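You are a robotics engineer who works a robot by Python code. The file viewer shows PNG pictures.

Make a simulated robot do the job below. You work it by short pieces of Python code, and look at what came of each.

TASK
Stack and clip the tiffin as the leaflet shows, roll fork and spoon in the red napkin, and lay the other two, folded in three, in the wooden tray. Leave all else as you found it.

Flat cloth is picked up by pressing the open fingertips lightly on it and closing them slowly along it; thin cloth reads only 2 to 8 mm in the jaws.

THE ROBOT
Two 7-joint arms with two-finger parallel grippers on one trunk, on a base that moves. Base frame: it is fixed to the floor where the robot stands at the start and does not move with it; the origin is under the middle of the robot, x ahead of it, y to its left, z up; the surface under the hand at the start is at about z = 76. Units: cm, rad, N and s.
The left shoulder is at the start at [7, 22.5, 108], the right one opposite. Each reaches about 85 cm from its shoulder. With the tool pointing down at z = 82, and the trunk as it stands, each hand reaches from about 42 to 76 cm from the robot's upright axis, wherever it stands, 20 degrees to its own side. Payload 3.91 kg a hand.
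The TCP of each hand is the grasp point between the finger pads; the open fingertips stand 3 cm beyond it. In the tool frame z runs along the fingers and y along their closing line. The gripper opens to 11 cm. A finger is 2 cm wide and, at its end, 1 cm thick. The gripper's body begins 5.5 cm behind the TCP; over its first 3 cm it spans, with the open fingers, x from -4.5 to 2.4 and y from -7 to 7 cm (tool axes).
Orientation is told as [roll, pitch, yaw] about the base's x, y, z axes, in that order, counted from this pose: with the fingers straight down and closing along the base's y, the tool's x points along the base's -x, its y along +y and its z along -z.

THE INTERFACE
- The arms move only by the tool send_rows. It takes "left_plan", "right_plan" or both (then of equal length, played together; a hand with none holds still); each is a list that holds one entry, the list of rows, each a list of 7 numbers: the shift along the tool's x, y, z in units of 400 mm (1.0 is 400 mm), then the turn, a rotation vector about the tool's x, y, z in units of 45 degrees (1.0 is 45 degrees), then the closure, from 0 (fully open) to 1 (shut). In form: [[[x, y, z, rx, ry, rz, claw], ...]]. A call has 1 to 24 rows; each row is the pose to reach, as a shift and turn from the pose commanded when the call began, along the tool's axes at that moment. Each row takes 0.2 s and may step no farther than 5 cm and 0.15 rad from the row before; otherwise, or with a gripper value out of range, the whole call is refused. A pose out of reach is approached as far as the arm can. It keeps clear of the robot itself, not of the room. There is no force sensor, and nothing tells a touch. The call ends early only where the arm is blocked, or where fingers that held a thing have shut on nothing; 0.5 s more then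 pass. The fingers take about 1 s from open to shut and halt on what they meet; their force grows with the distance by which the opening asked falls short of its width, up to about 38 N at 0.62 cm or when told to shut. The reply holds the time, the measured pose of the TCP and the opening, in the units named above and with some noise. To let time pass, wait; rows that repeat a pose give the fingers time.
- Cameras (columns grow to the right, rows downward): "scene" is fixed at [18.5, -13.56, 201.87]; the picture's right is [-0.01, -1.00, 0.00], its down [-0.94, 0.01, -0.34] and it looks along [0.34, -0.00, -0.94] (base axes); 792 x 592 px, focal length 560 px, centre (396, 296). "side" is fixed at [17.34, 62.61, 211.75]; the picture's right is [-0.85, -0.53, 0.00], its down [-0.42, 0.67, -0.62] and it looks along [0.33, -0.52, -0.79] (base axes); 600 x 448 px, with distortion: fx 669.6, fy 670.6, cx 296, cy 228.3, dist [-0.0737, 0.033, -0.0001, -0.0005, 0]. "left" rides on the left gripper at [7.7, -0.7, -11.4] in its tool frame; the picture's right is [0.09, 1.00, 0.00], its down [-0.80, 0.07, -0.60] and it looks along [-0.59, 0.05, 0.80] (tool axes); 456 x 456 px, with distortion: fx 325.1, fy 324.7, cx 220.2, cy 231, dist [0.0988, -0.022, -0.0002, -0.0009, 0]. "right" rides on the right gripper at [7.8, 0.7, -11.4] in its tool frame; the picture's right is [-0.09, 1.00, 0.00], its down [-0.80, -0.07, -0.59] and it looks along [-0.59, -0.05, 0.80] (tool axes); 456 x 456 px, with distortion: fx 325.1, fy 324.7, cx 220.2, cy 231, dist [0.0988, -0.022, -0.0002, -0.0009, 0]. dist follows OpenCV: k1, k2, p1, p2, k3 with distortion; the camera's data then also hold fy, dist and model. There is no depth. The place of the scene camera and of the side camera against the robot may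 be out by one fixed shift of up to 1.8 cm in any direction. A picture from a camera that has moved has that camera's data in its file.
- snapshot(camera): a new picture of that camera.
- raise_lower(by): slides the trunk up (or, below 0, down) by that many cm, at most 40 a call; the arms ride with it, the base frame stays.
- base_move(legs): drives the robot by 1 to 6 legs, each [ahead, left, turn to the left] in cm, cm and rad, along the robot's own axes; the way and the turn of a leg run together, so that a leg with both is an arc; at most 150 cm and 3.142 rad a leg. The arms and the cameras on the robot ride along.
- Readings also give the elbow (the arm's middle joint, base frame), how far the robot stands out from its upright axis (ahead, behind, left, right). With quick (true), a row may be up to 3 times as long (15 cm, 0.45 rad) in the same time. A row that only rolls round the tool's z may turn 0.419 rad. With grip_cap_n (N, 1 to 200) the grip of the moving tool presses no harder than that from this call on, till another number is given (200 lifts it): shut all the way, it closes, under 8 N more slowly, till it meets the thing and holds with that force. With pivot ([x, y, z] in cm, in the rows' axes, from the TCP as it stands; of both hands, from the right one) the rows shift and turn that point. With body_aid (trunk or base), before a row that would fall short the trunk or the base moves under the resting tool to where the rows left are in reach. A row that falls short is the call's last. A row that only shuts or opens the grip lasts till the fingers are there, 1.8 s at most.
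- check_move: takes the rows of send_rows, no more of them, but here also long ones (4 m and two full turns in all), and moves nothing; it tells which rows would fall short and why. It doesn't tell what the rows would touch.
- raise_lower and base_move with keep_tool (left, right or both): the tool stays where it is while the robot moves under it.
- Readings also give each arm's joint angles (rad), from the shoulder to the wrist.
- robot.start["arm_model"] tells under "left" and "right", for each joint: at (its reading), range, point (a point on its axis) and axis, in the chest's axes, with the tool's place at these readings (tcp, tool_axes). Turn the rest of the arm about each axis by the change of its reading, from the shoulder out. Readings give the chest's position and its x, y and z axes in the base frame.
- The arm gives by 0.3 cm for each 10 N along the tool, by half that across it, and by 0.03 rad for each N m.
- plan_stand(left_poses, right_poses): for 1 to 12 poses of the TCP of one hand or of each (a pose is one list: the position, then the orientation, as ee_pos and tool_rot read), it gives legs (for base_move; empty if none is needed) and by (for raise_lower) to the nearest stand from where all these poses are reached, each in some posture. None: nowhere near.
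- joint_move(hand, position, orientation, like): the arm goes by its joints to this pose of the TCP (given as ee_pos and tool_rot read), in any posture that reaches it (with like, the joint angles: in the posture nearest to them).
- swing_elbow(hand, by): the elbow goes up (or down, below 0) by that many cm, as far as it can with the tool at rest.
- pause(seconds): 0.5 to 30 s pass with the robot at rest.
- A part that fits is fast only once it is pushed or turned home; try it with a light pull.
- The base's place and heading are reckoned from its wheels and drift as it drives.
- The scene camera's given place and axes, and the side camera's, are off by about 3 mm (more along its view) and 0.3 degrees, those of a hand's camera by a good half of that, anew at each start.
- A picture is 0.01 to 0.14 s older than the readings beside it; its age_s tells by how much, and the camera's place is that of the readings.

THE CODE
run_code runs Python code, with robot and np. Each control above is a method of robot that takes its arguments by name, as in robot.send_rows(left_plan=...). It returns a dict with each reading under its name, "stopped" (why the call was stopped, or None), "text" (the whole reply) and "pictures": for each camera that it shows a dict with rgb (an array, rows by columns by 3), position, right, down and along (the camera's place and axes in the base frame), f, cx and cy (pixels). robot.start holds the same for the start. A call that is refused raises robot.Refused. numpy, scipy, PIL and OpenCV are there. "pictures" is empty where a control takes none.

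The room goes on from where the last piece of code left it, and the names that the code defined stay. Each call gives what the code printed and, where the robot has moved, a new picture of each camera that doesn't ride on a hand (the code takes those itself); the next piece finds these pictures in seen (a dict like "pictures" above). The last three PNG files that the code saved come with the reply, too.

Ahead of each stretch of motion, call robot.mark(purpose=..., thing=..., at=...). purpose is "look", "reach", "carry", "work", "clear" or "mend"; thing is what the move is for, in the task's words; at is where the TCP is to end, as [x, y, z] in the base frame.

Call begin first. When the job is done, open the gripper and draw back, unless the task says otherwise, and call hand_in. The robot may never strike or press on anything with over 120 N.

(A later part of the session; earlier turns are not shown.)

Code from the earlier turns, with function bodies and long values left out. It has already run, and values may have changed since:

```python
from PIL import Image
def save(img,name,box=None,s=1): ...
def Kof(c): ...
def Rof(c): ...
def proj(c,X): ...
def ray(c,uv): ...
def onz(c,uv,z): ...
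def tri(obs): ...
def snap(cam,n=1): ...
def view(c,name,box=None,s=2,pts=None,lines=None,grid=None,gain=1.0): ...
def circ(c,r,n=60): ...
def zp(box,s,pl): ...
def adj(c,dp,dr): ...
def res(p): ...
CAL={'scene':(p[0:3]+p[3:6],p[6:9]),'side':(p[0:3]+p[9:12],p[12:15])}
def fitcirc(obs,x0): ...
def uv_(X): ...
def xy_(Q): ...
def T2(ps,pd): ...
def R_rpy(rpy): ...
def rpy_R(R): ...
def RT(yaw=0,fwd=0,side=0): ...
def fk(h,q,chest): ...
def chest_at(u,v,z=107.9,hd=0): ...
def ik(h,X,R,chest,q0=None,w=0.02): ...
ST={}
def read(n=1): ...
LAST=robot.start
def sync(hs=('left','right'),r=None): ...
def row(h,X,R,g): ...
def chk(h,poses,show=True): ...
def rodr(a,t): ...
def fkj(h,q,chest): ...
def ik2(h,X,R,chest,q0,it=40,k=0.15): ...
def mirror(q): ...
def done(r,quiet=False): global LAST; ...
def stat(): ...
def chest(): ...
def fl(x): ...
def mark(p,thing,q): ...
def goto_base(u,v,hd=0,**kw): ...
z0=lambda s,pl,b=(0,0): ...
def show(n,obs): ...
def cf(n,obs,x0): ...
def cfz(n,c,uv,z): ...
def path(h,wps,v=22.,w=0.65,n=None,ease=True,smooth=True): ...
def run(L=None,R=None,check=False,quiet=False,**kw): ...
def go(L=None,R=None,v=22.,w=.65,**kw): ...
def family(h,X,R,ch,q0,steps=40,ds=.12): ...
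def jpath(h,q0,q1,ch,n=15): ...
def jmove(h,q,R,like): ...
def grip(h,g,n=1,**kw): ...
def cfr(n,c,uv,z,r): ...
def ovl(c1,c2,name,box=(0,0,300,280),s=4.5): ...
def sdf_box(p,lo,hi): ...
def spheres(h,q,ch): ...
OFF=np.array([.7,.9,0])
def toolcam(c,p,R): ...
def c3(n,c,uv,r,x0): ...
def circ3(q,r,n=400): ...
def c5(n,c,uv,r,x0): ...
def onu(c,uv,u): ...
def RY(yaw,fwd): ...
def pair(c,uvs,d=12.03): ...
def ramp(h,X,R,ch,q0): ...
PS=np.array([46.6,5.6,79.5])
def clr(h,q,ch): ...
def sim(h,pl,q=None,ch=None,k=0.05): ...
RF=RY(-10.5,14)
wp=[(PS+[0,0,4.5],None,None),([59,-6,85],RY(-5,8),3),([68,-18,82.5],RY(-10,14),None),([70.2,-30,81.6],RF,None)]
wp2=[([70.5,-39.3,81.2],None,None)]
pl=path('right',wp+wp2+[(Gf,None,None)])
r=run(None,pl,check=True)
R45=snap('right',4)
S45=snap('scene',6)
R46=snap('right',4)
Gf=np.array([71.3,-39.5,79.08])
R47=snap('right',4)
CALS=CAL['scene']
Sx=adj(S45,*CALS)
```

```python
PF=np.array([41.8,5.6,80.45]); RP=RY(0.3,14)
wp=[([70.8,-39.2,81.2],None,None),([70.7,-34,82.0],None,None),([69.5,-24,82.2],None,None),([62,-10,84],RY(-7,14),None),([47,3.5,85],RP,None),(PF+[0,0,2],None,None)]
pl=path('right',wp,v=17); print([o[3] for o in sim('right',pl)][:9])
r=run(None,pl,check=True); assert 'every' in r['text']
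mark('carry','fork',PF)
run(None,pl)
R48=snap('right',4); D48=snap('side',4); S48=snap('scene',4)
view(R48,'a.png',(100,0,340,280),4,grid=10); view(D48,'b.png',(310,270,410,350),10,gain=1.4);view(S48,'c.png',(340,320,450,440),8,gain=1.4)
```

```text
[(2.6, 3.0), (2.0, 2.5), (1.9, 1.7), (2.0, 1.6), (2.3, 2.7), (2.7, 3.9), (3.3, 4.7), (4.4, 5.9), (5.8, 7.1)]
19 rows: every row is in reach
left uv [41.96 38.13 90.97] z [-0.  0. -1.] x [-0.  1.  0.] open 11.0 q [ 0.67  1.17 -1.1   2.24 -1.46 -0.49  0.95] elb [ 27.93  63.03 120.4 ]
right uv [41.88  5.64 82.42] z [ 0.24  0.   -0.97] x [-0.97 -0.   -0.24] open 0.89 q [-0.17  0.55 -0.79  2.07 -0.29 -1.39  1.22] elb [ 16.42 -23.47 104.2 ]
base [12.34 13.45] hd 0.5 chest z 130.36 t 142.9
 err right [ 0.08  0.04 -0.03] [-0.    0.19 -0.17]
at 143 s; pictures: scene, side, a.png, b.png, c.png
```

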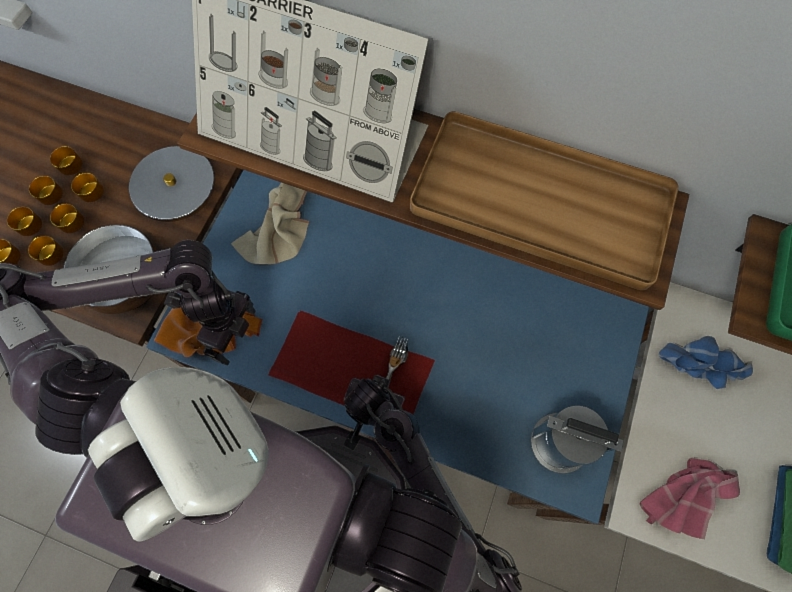

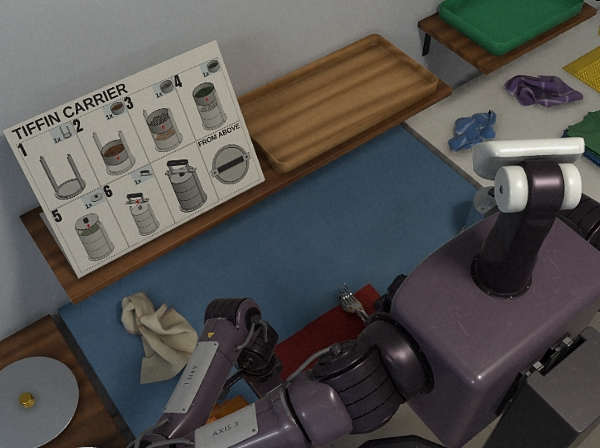

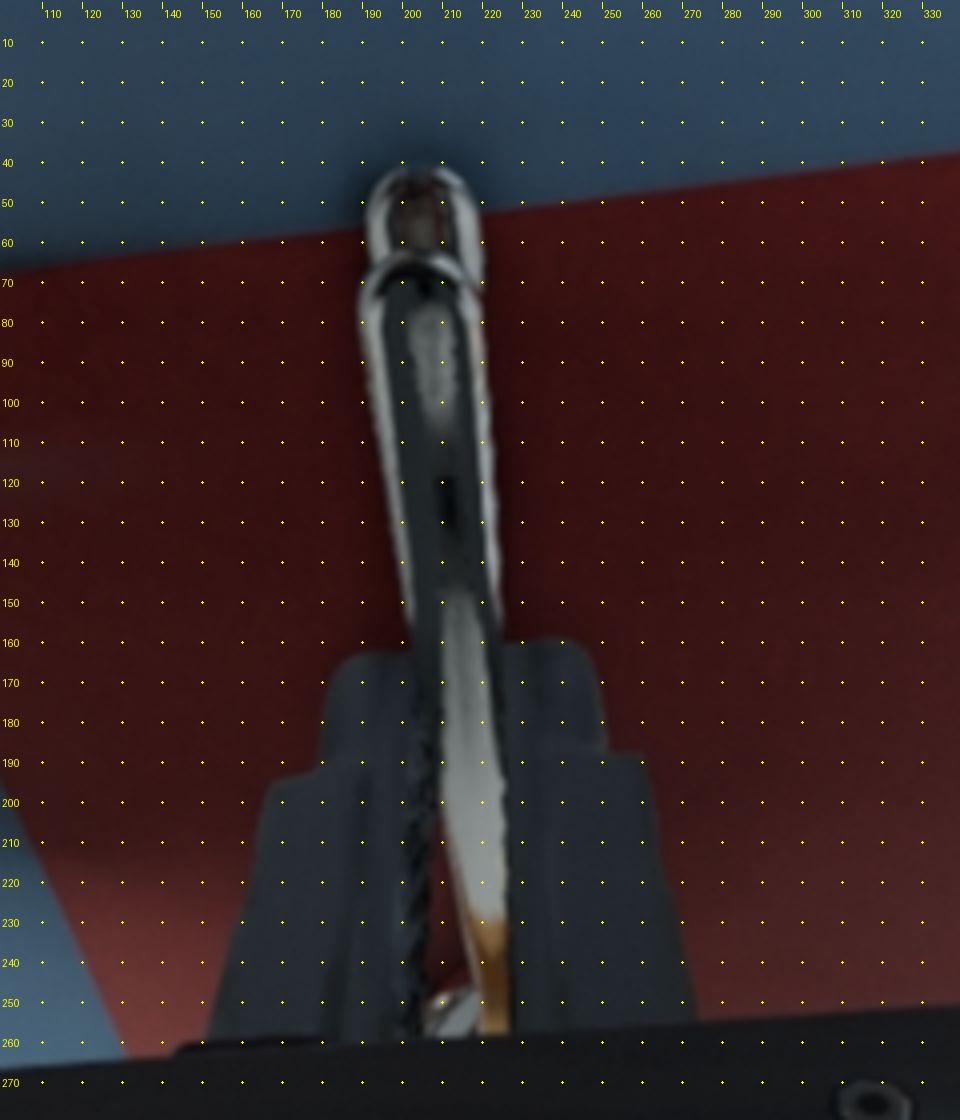

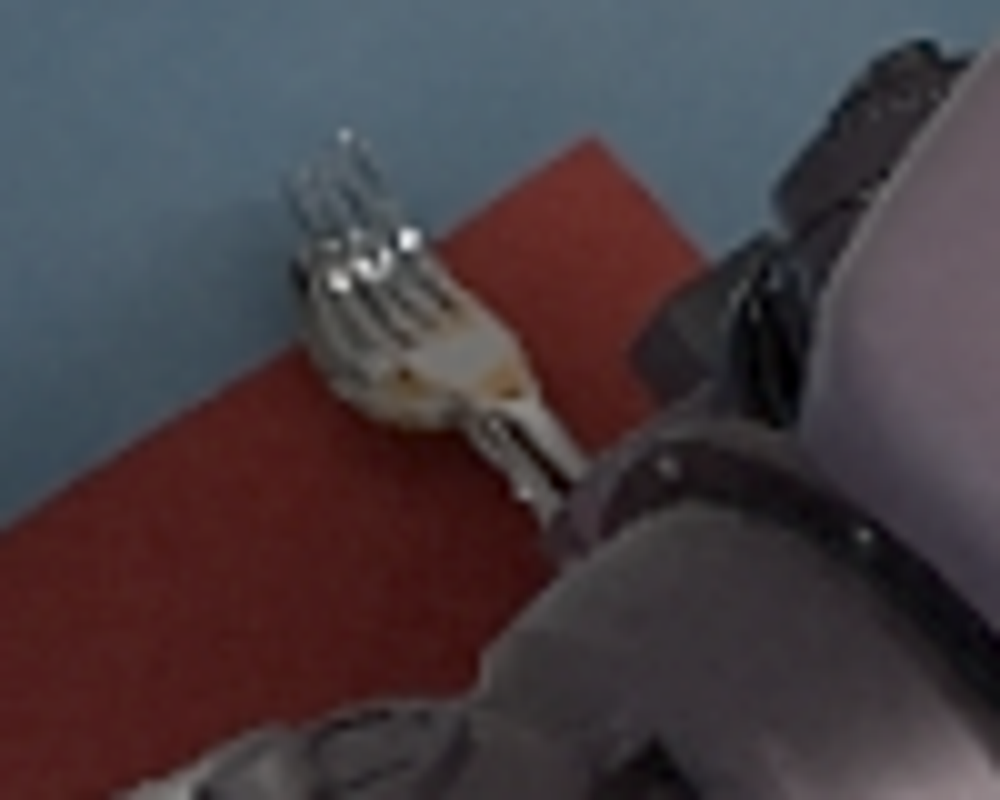

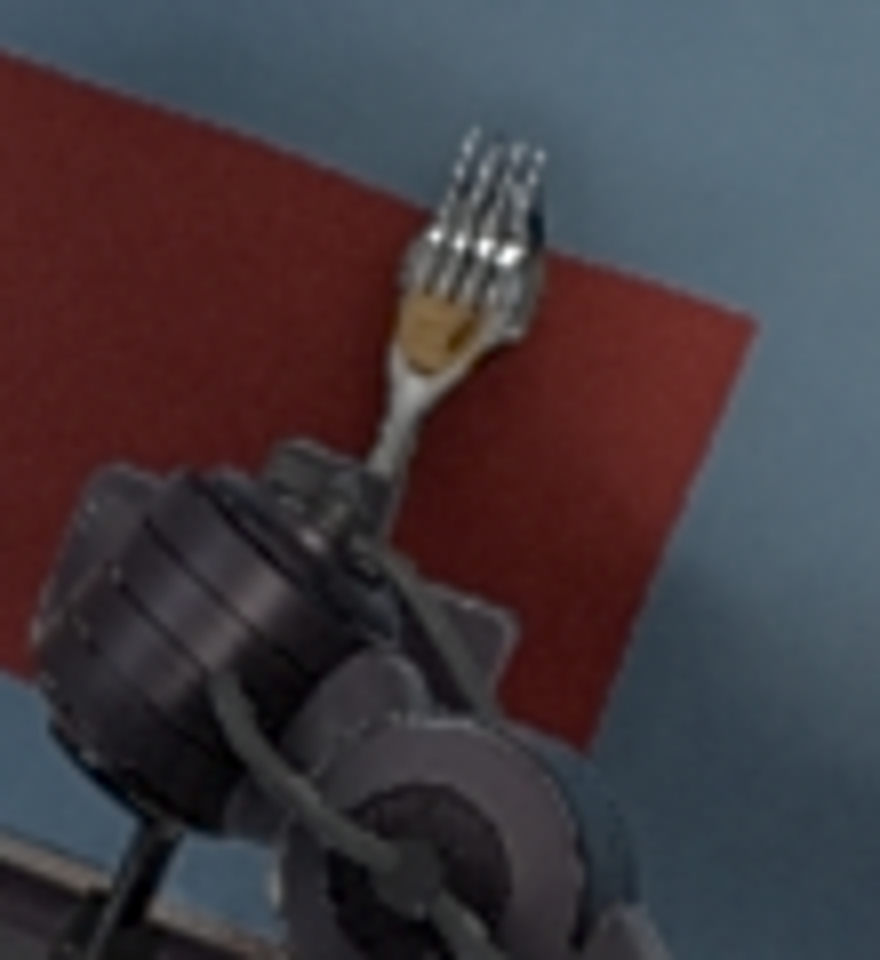

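```python
go(R=[(PF,None,None)],v=4)
mark('clear','fork',PF+[0,0,5])
grip('right',2.4,quiet=True)
mark('reach','red napkin',[47,-0.7,79])
go(R=[(PF+[.3,0,3.5],None,2.8),([46.5,-.3,85],RT(0,0,3),3.8),([47,-.8,83],None,None)],v=14)
R49=snap('right',6); D49=snap('side',4); S49=snap('scene',4)
view(R49,'a.png',(100,0,456,280),4,grid=10,gain=1.3); view(D49,'b.png',(310,270,410,350),10,gain=1.4);view(S49,'c.png',(340,320,450,440),8,gain=1.4)
```

```text
left uv [41.97 38.13 90.98] z [ 0.  0. -1.] x [-0.  1.  0.] open 11.0 q [ 0.67  1.17 -1.1   2.24 -1.46 -0.49  0.95] elb [ 27.93  63.03 120.4 ]
right uv [41.84  5.57 80.42] z [ 0.24  0.   -0.97] x [-0.97 -0.   -0.24] open 0.89 q [-0.1   0.58 -0.86  2.01 -0.34 -1.33  1.32] elb [ 18.01 -24.25 104.6 ]
base [12.34 13.45] hd 0.5 chest z 130.39 t 144.0
 err right [ 0.04 -0.03 -0.03] [-0.    0.08 -0.17]
left uv [41.96 38.18 90.96] z [ 0.  0. -1.] x [-0.  1.  0.] open 11.0 q [ 0.67  1.17 -1.1   2.24 -1.46 -0.49  0.95] elb [ 27.93  63.03 120.4 ]
right uv [47.04 -0.75 83.01] z [-0.    0.05 -1.  ] x [-1.  0.  0.] open 3.85 q [-0.31 -0.1  -0.02  1.95 -0.62 -1.65  0.62] elb [ 12.18  -6.03 101.4 ]
base [12.34 13.45] hd 0.5 chest z 130.4 t 146.8
 err right [0.04 0.05 0.01] [-0.08  0.11 -0.04]
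at 147 s; pictures: scene, side, a.png, b.png, c.png
```

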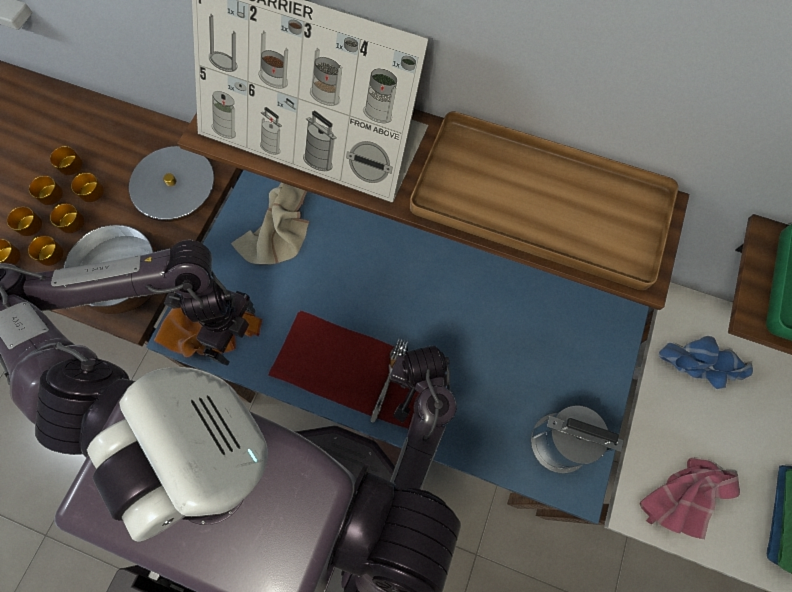

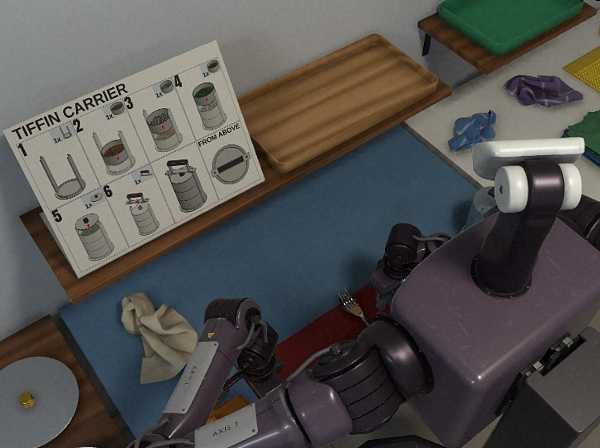

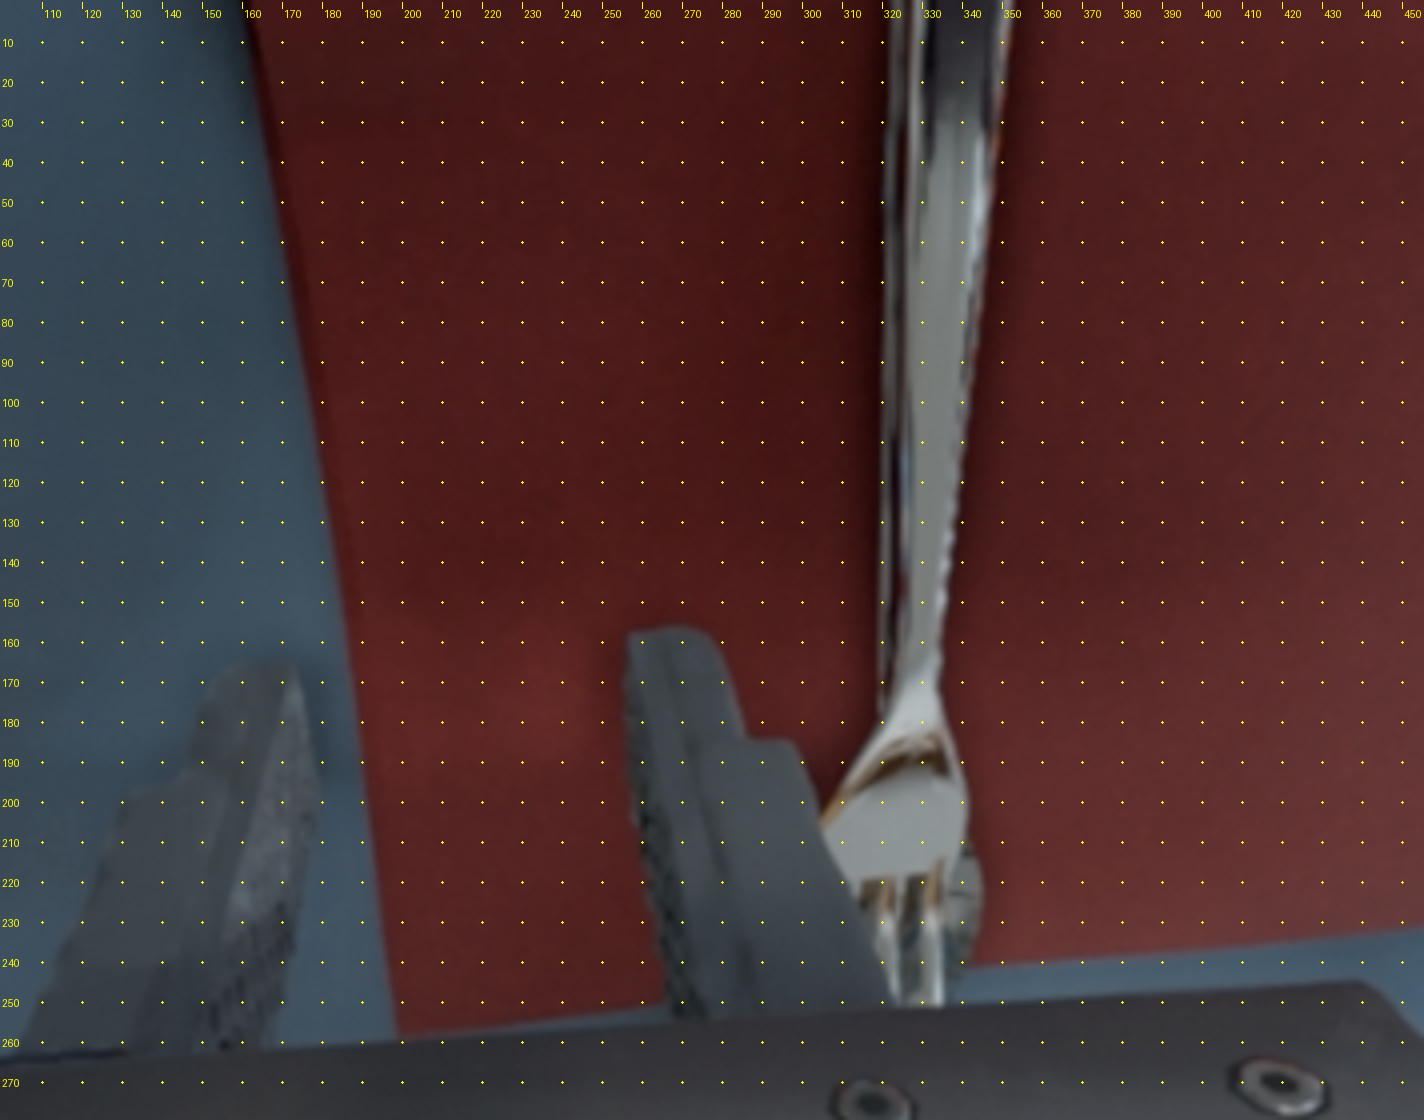

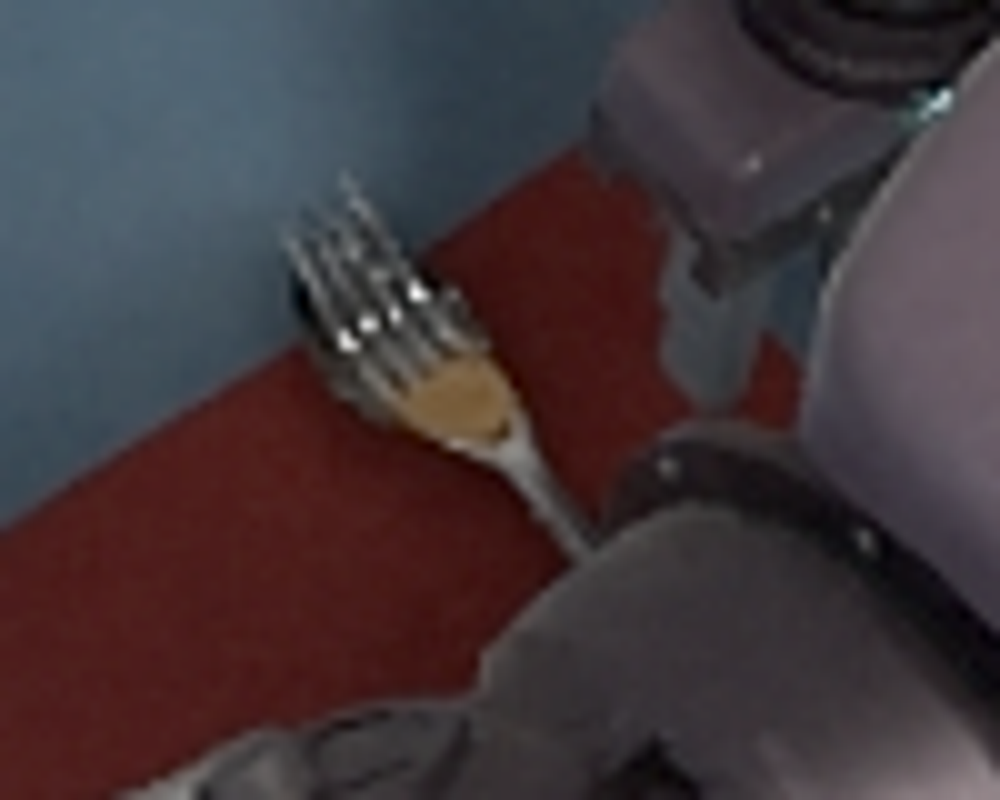

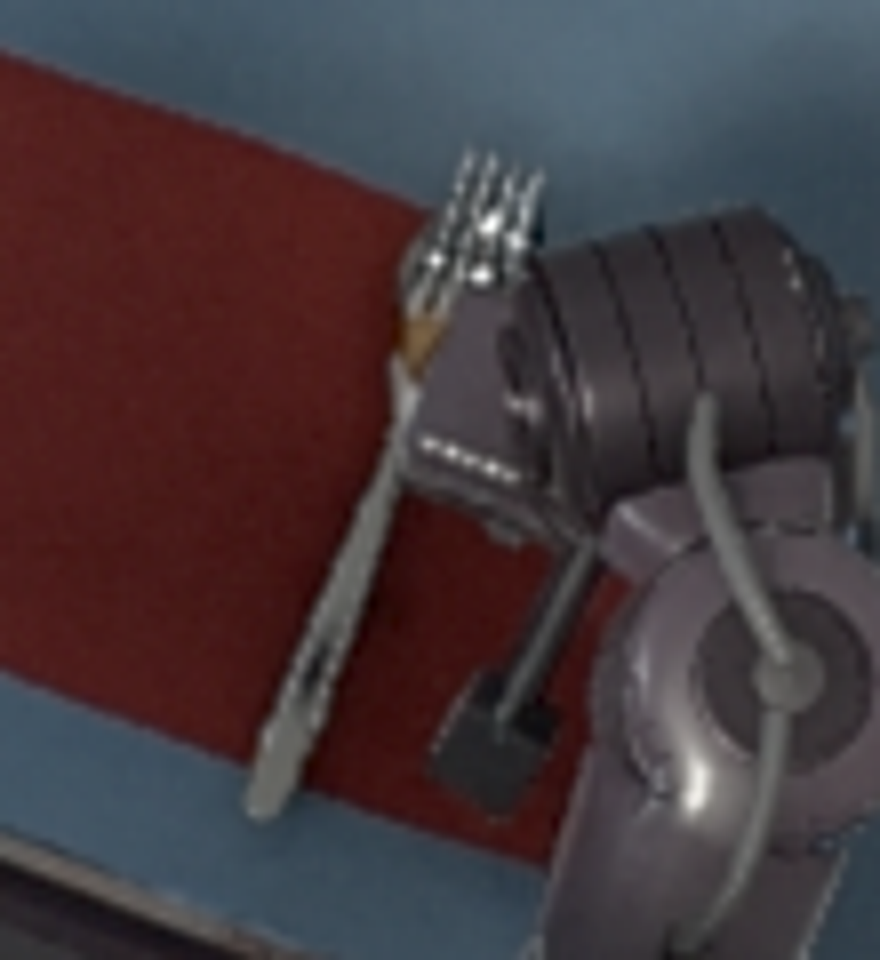

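```python
print(uv_(onz(R49,[(161,0),(180,115),(186.5,160),(199,258)],76.25)))
P0=np.array([47.4,-.95,79.0])
go(R=[(P0,None,None)],v=7)
R50=snap('right',4)
def pinch(h,shift,n=9,dz=0,g1=0.0):
    s=ST[h]; g0=s['g']; pl=[]
    for i in range(1,n+1):
        g=g0+(0.45-g0)*i/n
        pl.append((s['p']+xy_(np.array(shift)*i/n+[0,0,dz*i/n]),s['R'],g))
    pl.append((pl[-1][0],s['R'],g1)); pl.append(pl[-1])
    return pl
mark('work','red napkin',[47.4,7.5,80.5])
run(None,pinch('right',[0,1.5,0],n=8))
R51=snap('right',4)
save(np.hstack([R50['rgb'][:280,100:400],R51['rgb'][:280,100:400]]),'a.png',None,2.7)
```

```text
[[39.75 -2.37 76.25]
 [44.65 -2.37 76.25]
 [47.26 -2.42 76.25]
 [55.02 -2.68 76.25]]
left uv [41.91 38.18 90.98] z [ 0.  0. -1.] x [-0.  1.  0.] open 11.0 q [ 0.67  1.17 -1.1   2.24 -1.46 -0.49  0.95] elb [ 27.93  63.03 120.4 ]
right uv [47.45 -0.91 79.14] z [ 0.    0.05 -1.  ] x [-1.  0.  0.] open 3.84 q [-0.28 -0.01 -0.07  1.82 -0.59 -1.53  0.66] elb [ 12.92  -8.53 101.1 ]
base [12.34 13.45] hd 0.5 chest z 130.41 t 148.0
 err right [0.05 0.04 0.14] [-0.08  0.   -0.15]
left uv [41.95 38.16 90.97] z [ 0.  0. -1.] x [-0.  1.  0.] open 11.0 q [ 0.67  1.17 -1.1   2.24 -1.46 -0.49  0.95] elb [ 27.93  63.03 120.4 ]
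right uv [47.46  0.61 79.13] z [ 0.    0.05 -1.  ] x [-1.  0. -0.] open 0.62 q [-0.27  0.01 -0.13  1.81 -0.56 -1.52  0.69] elb [ 13.23  -9.05 101.  ]
base [12.34 13.45] hd 0.5 chest z 130.4 t 155.1
 err right [0.06 0.06 0.13] [-0.19 -0.17 -0.04]
at 155 s; pictures: scene, side, a.png
```

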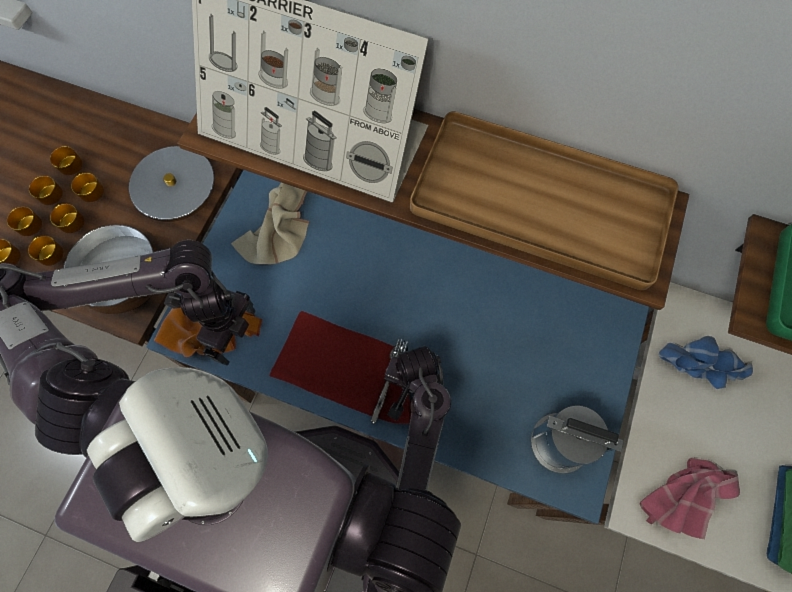

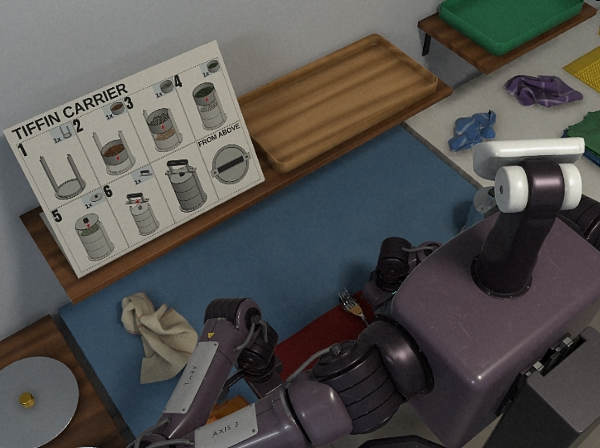

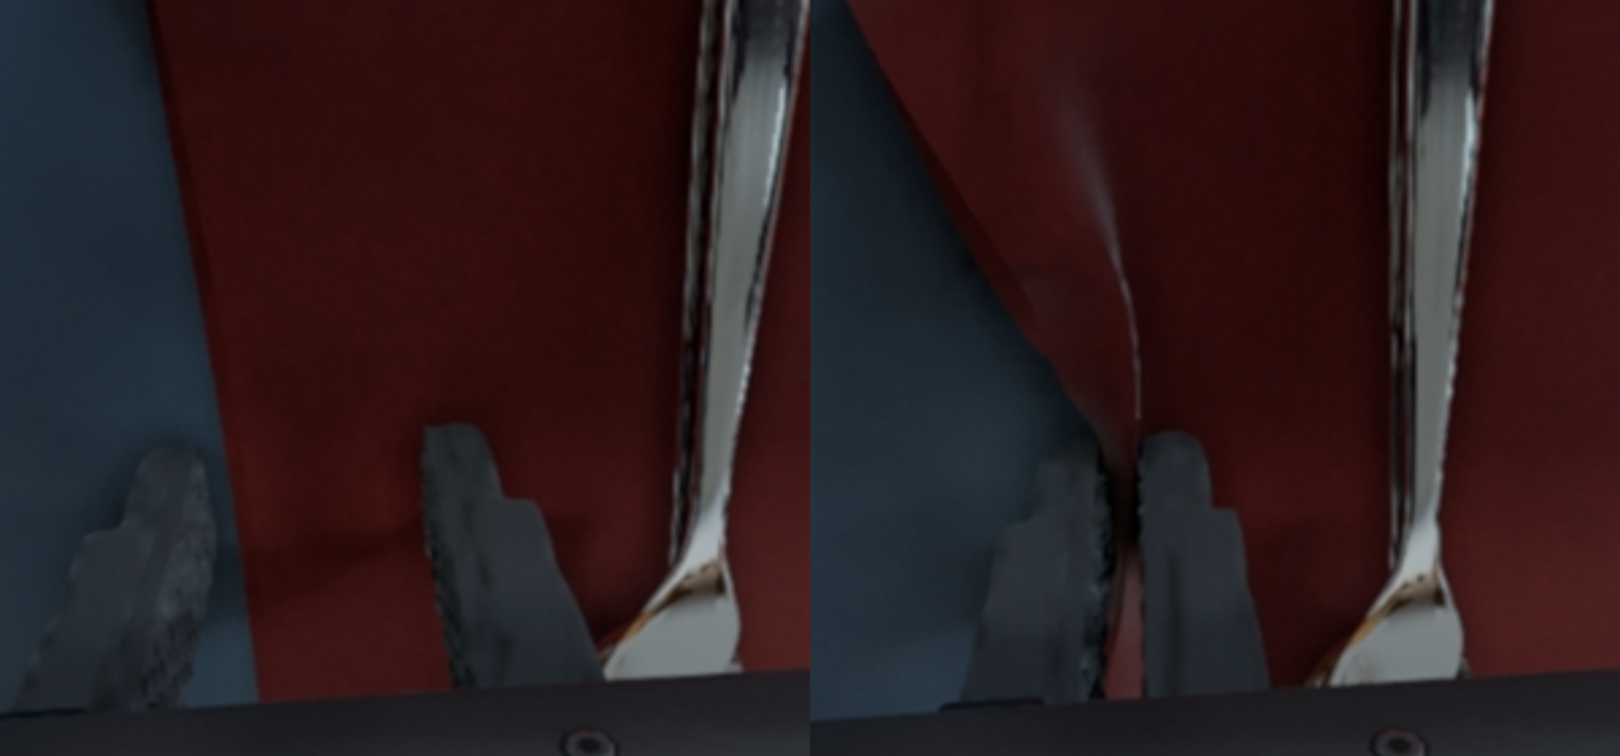

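```python
go(R=[([47.4,1.3,81.3],None,None),([47.4,4.2,83.0],RT(0,0,-5),None)],v=6)
def look3(h='right',box=(0,0,456,280),s=3,sb=(300,300,480,450),db=(280,250,420,370),g=1.5):
    a=snap(h,4); b=snap('scene',6); c=snap('side',6)
    view(a,'a.png',box,s,gain=g,grid=20); 
    i1=view(b,None,sb,800/(sb[3]-sb[1]),gain=g); i2=view(c,None,db,800/(db[3]-db[1]),gain=g)
    im=Image.new('RGB',(i1.width+i2.width,800)); im.paste(i1,(0,0)); im.paste(i2,(i1.width,0)); im.save('b.png')
    return a,b,c
o=look3()
```

```text
left uv [41.99 38.19 90.96] z [ 0.  0. -1.] x [-0.  1.  0.] open 11.0 q [ 0.67  1.17 -1.1   2.24 -1.46 -0.49  0.95] elb [ 27.93  63.03 120.4 ]
right uv [47.48  4.21 82.98] z [ 0.   -0.09 -1.  ] x [-1.  0. -0.] open 0.62 q [-0.18  0.09 -0.37  1.87 -0.5  -1.71  0.88] elb [ 15.97 -10.88 100.6 ]
base [12.34 13.45] hd 0.5 chest z 130.4 t 156.6
 err right [ 0.08  0.01 -0.02] [-0.1  -0.29 -0.04]
at 157 s; pictures: scene, side, a.png, b.png
```

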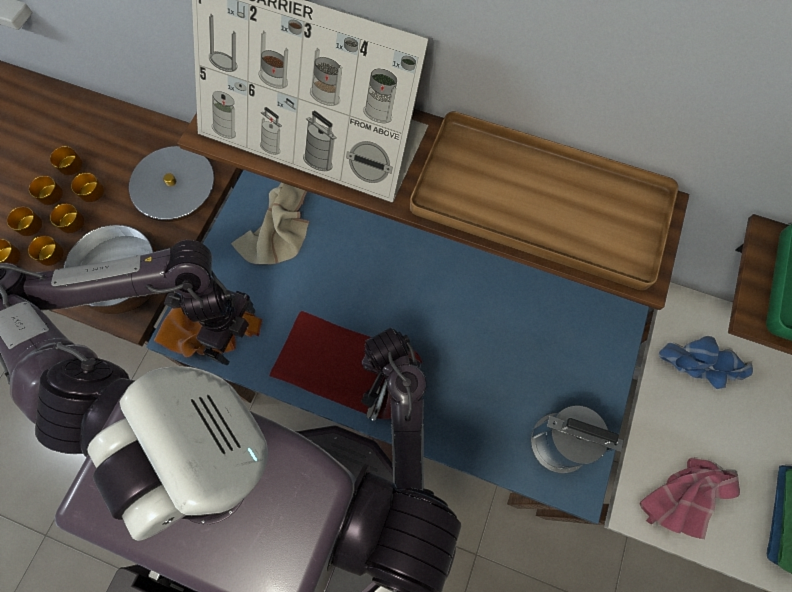

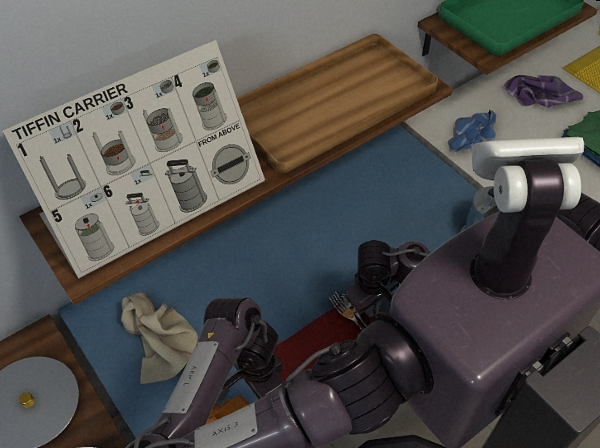

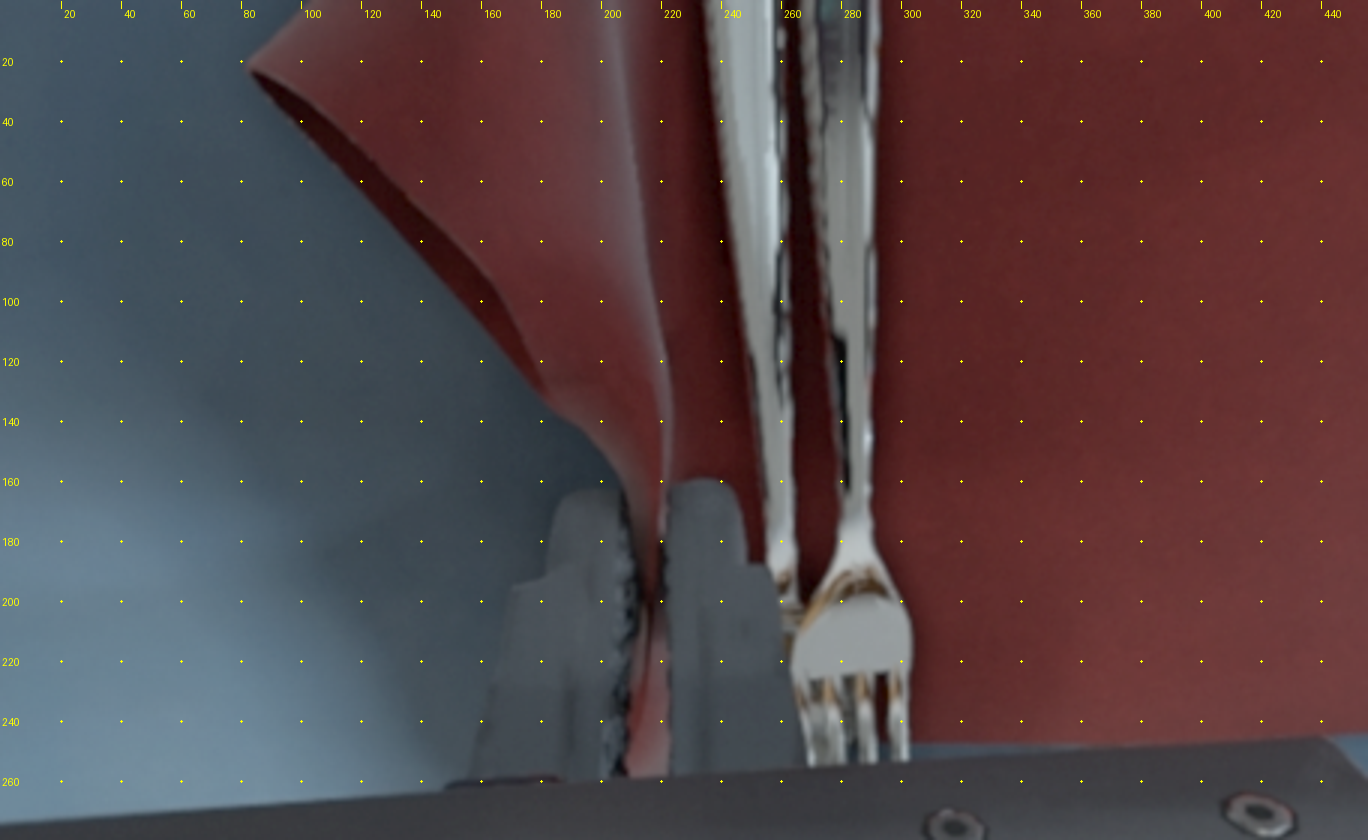

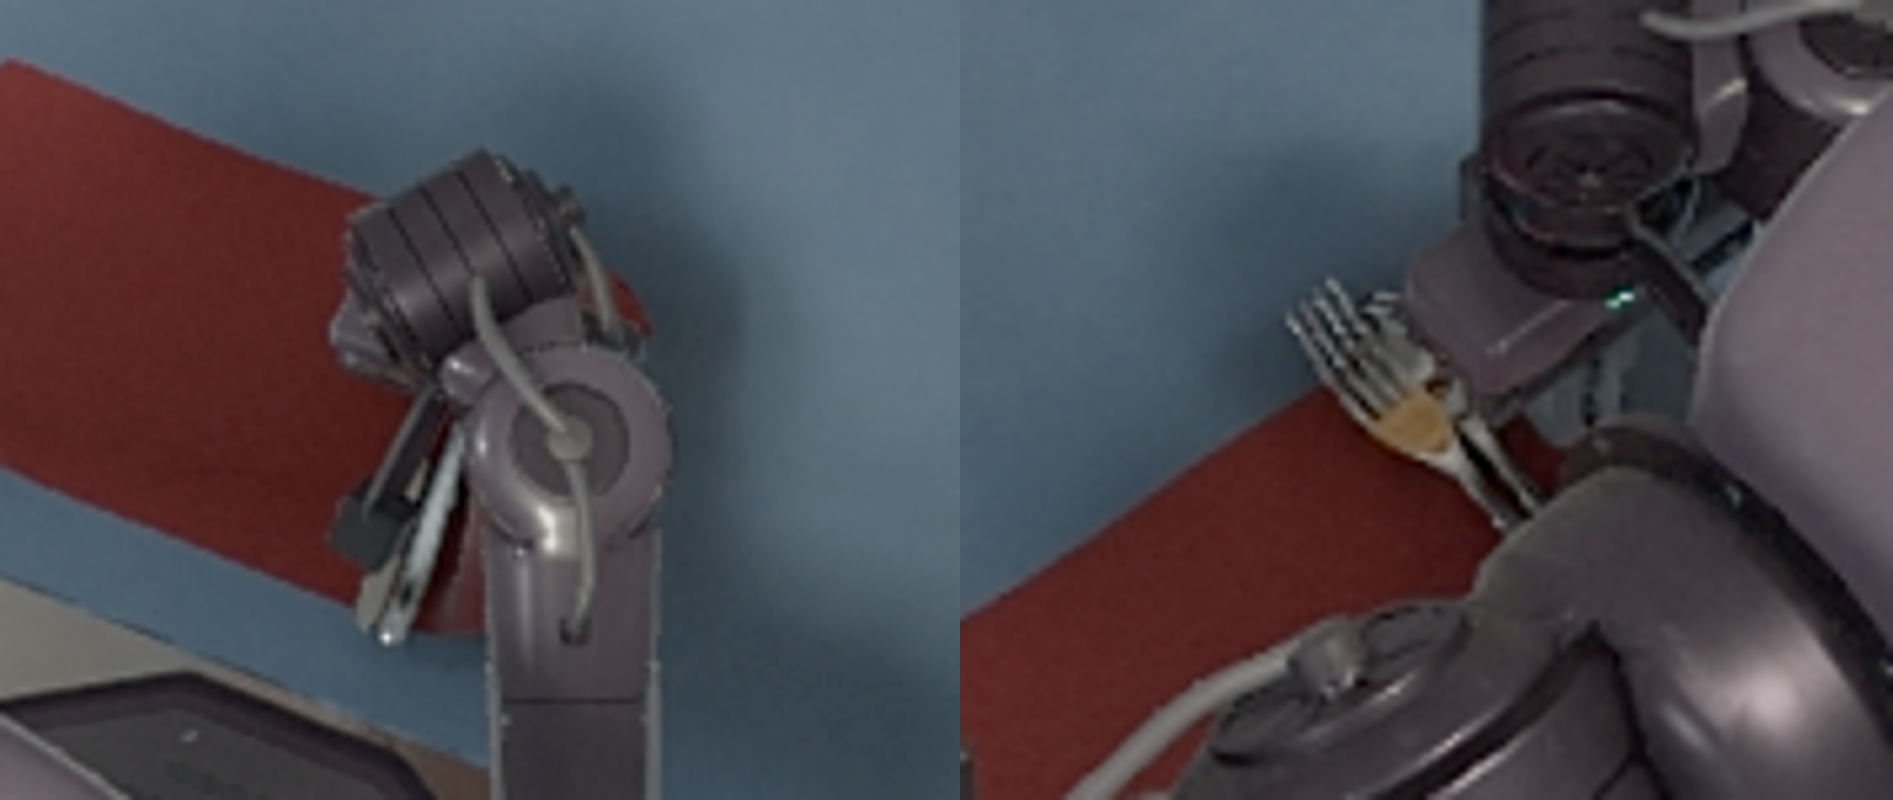

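```python
go(R=[([47.4,7.5,82.6],RT(0,0,-14),None),([47.4,10.6,80.7],RT(0,0,-24),None)],v=6)
o=look3()
```

```text
left uv [41.96 38.15 90.97] z [ 0.  0. -1.] x [-0.  1.  0.] open 11.0 q [ 0.67  1.17 -1.1   2.24 -1.46 -0.49  0.96] elb [ 28.02  63.07 120.4 ]
right uv [47.43 10.62 80.69] z [ 0.   -0.41 -0.91] x [-1.  0. -0.] open 0.6 q [ 0.15  0.08 -0.84  1.52 -0.4  -1.89  1.22] elb [ 25.26  -9.67 100.9 ]
base [12.34 13.45] hd 0.5 chest z 130.4 t 158.7
 err right [ 0.03  0.02 -0.01] [-0.01 -0.23 -0.04]
at 159 s; pictures: scene, side, a.png, b.png
```

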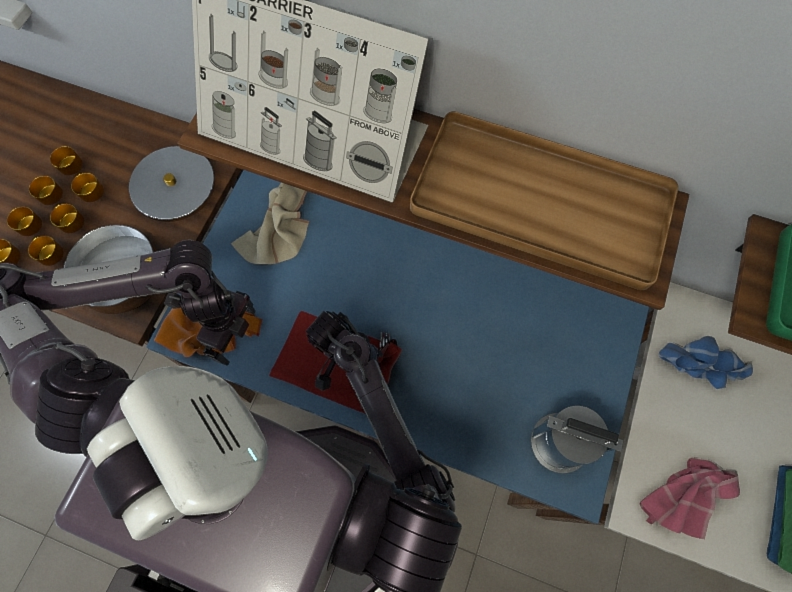

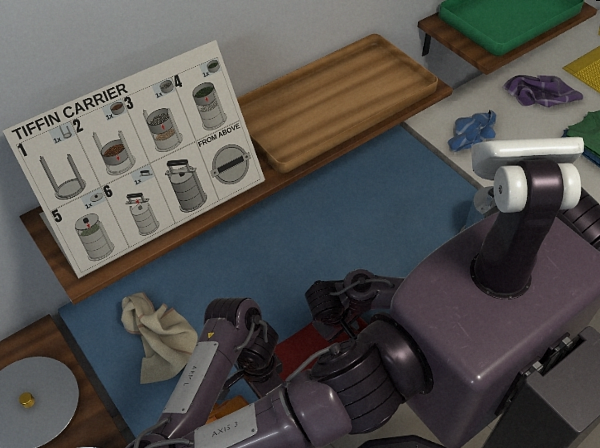

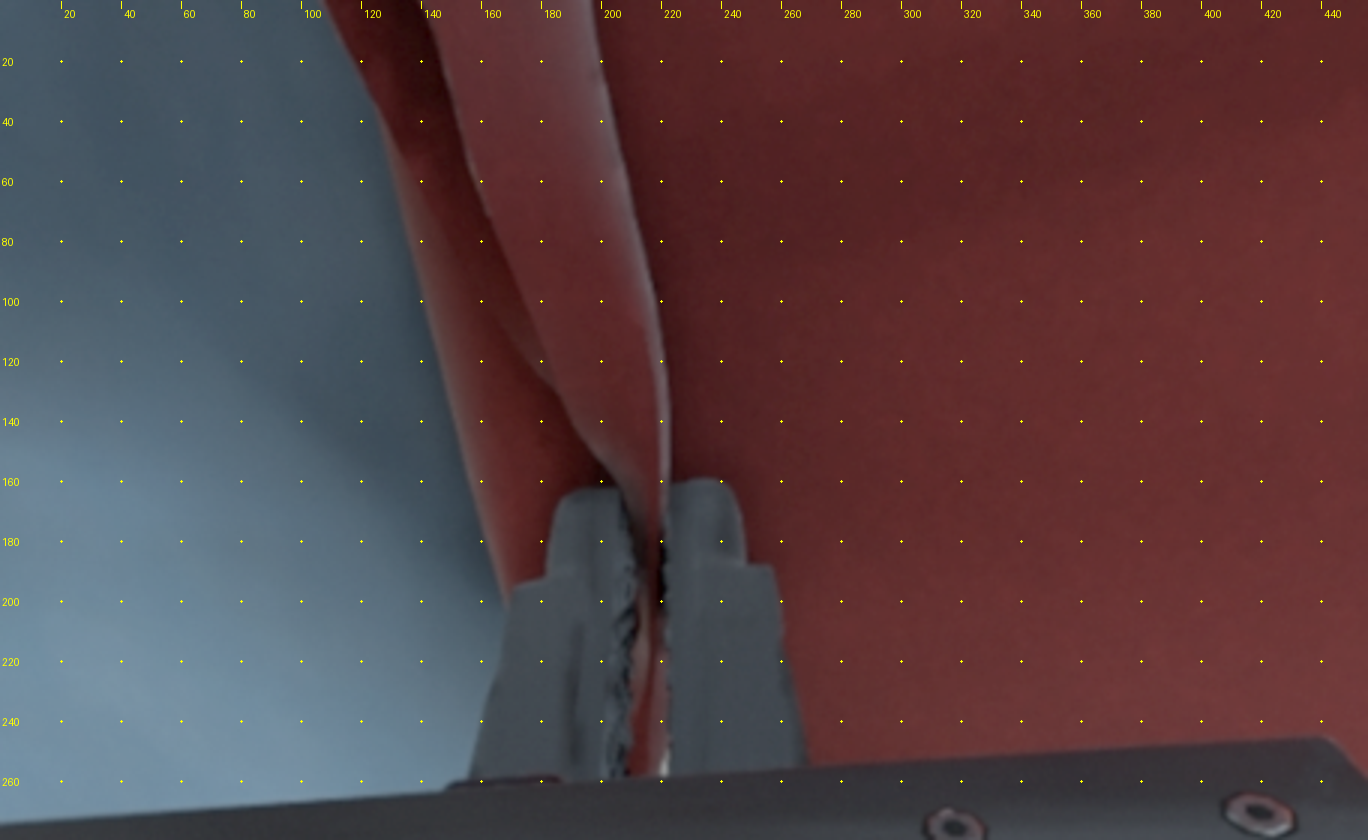

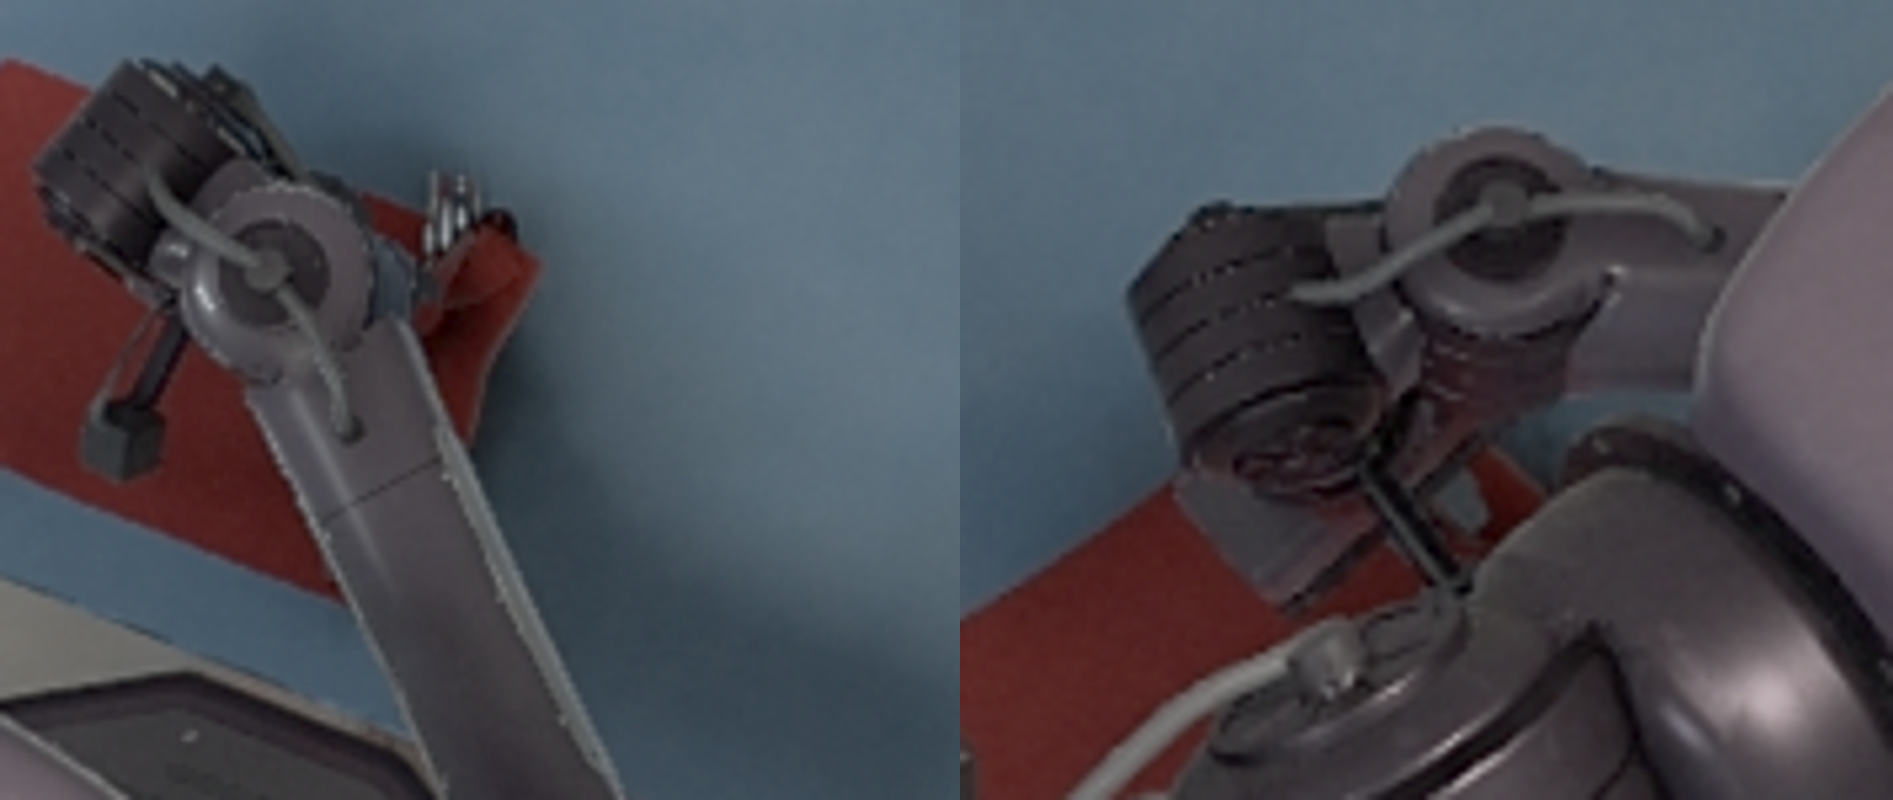

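```python
import inspect
stat()
P=look3('right')
```

```text
left uv [41.96 38.15 90.97] z [ 0.  0. -1.] x [-0.  1.  0.] open 11.0 q [ 0.67  1.17 -1.1   2.24 -1.46 -0.49  0.96] elb [ 28.02  63.07 120.4 ]
right uv [47.43 10.62 80.69] z [ 0.   -0.41 -0.91] x [-1.  0. -0.] open 0.6 q [ 0.15  0.08 -0.84  1.52 -0.4  -1.89  1.22] elb [ 25.26  -9.67 100.9 ]
base [12.34 13.45] hd 0.5 chest z 130.4 t 158.7
at 159 s; pictures: a.png, b.png
```

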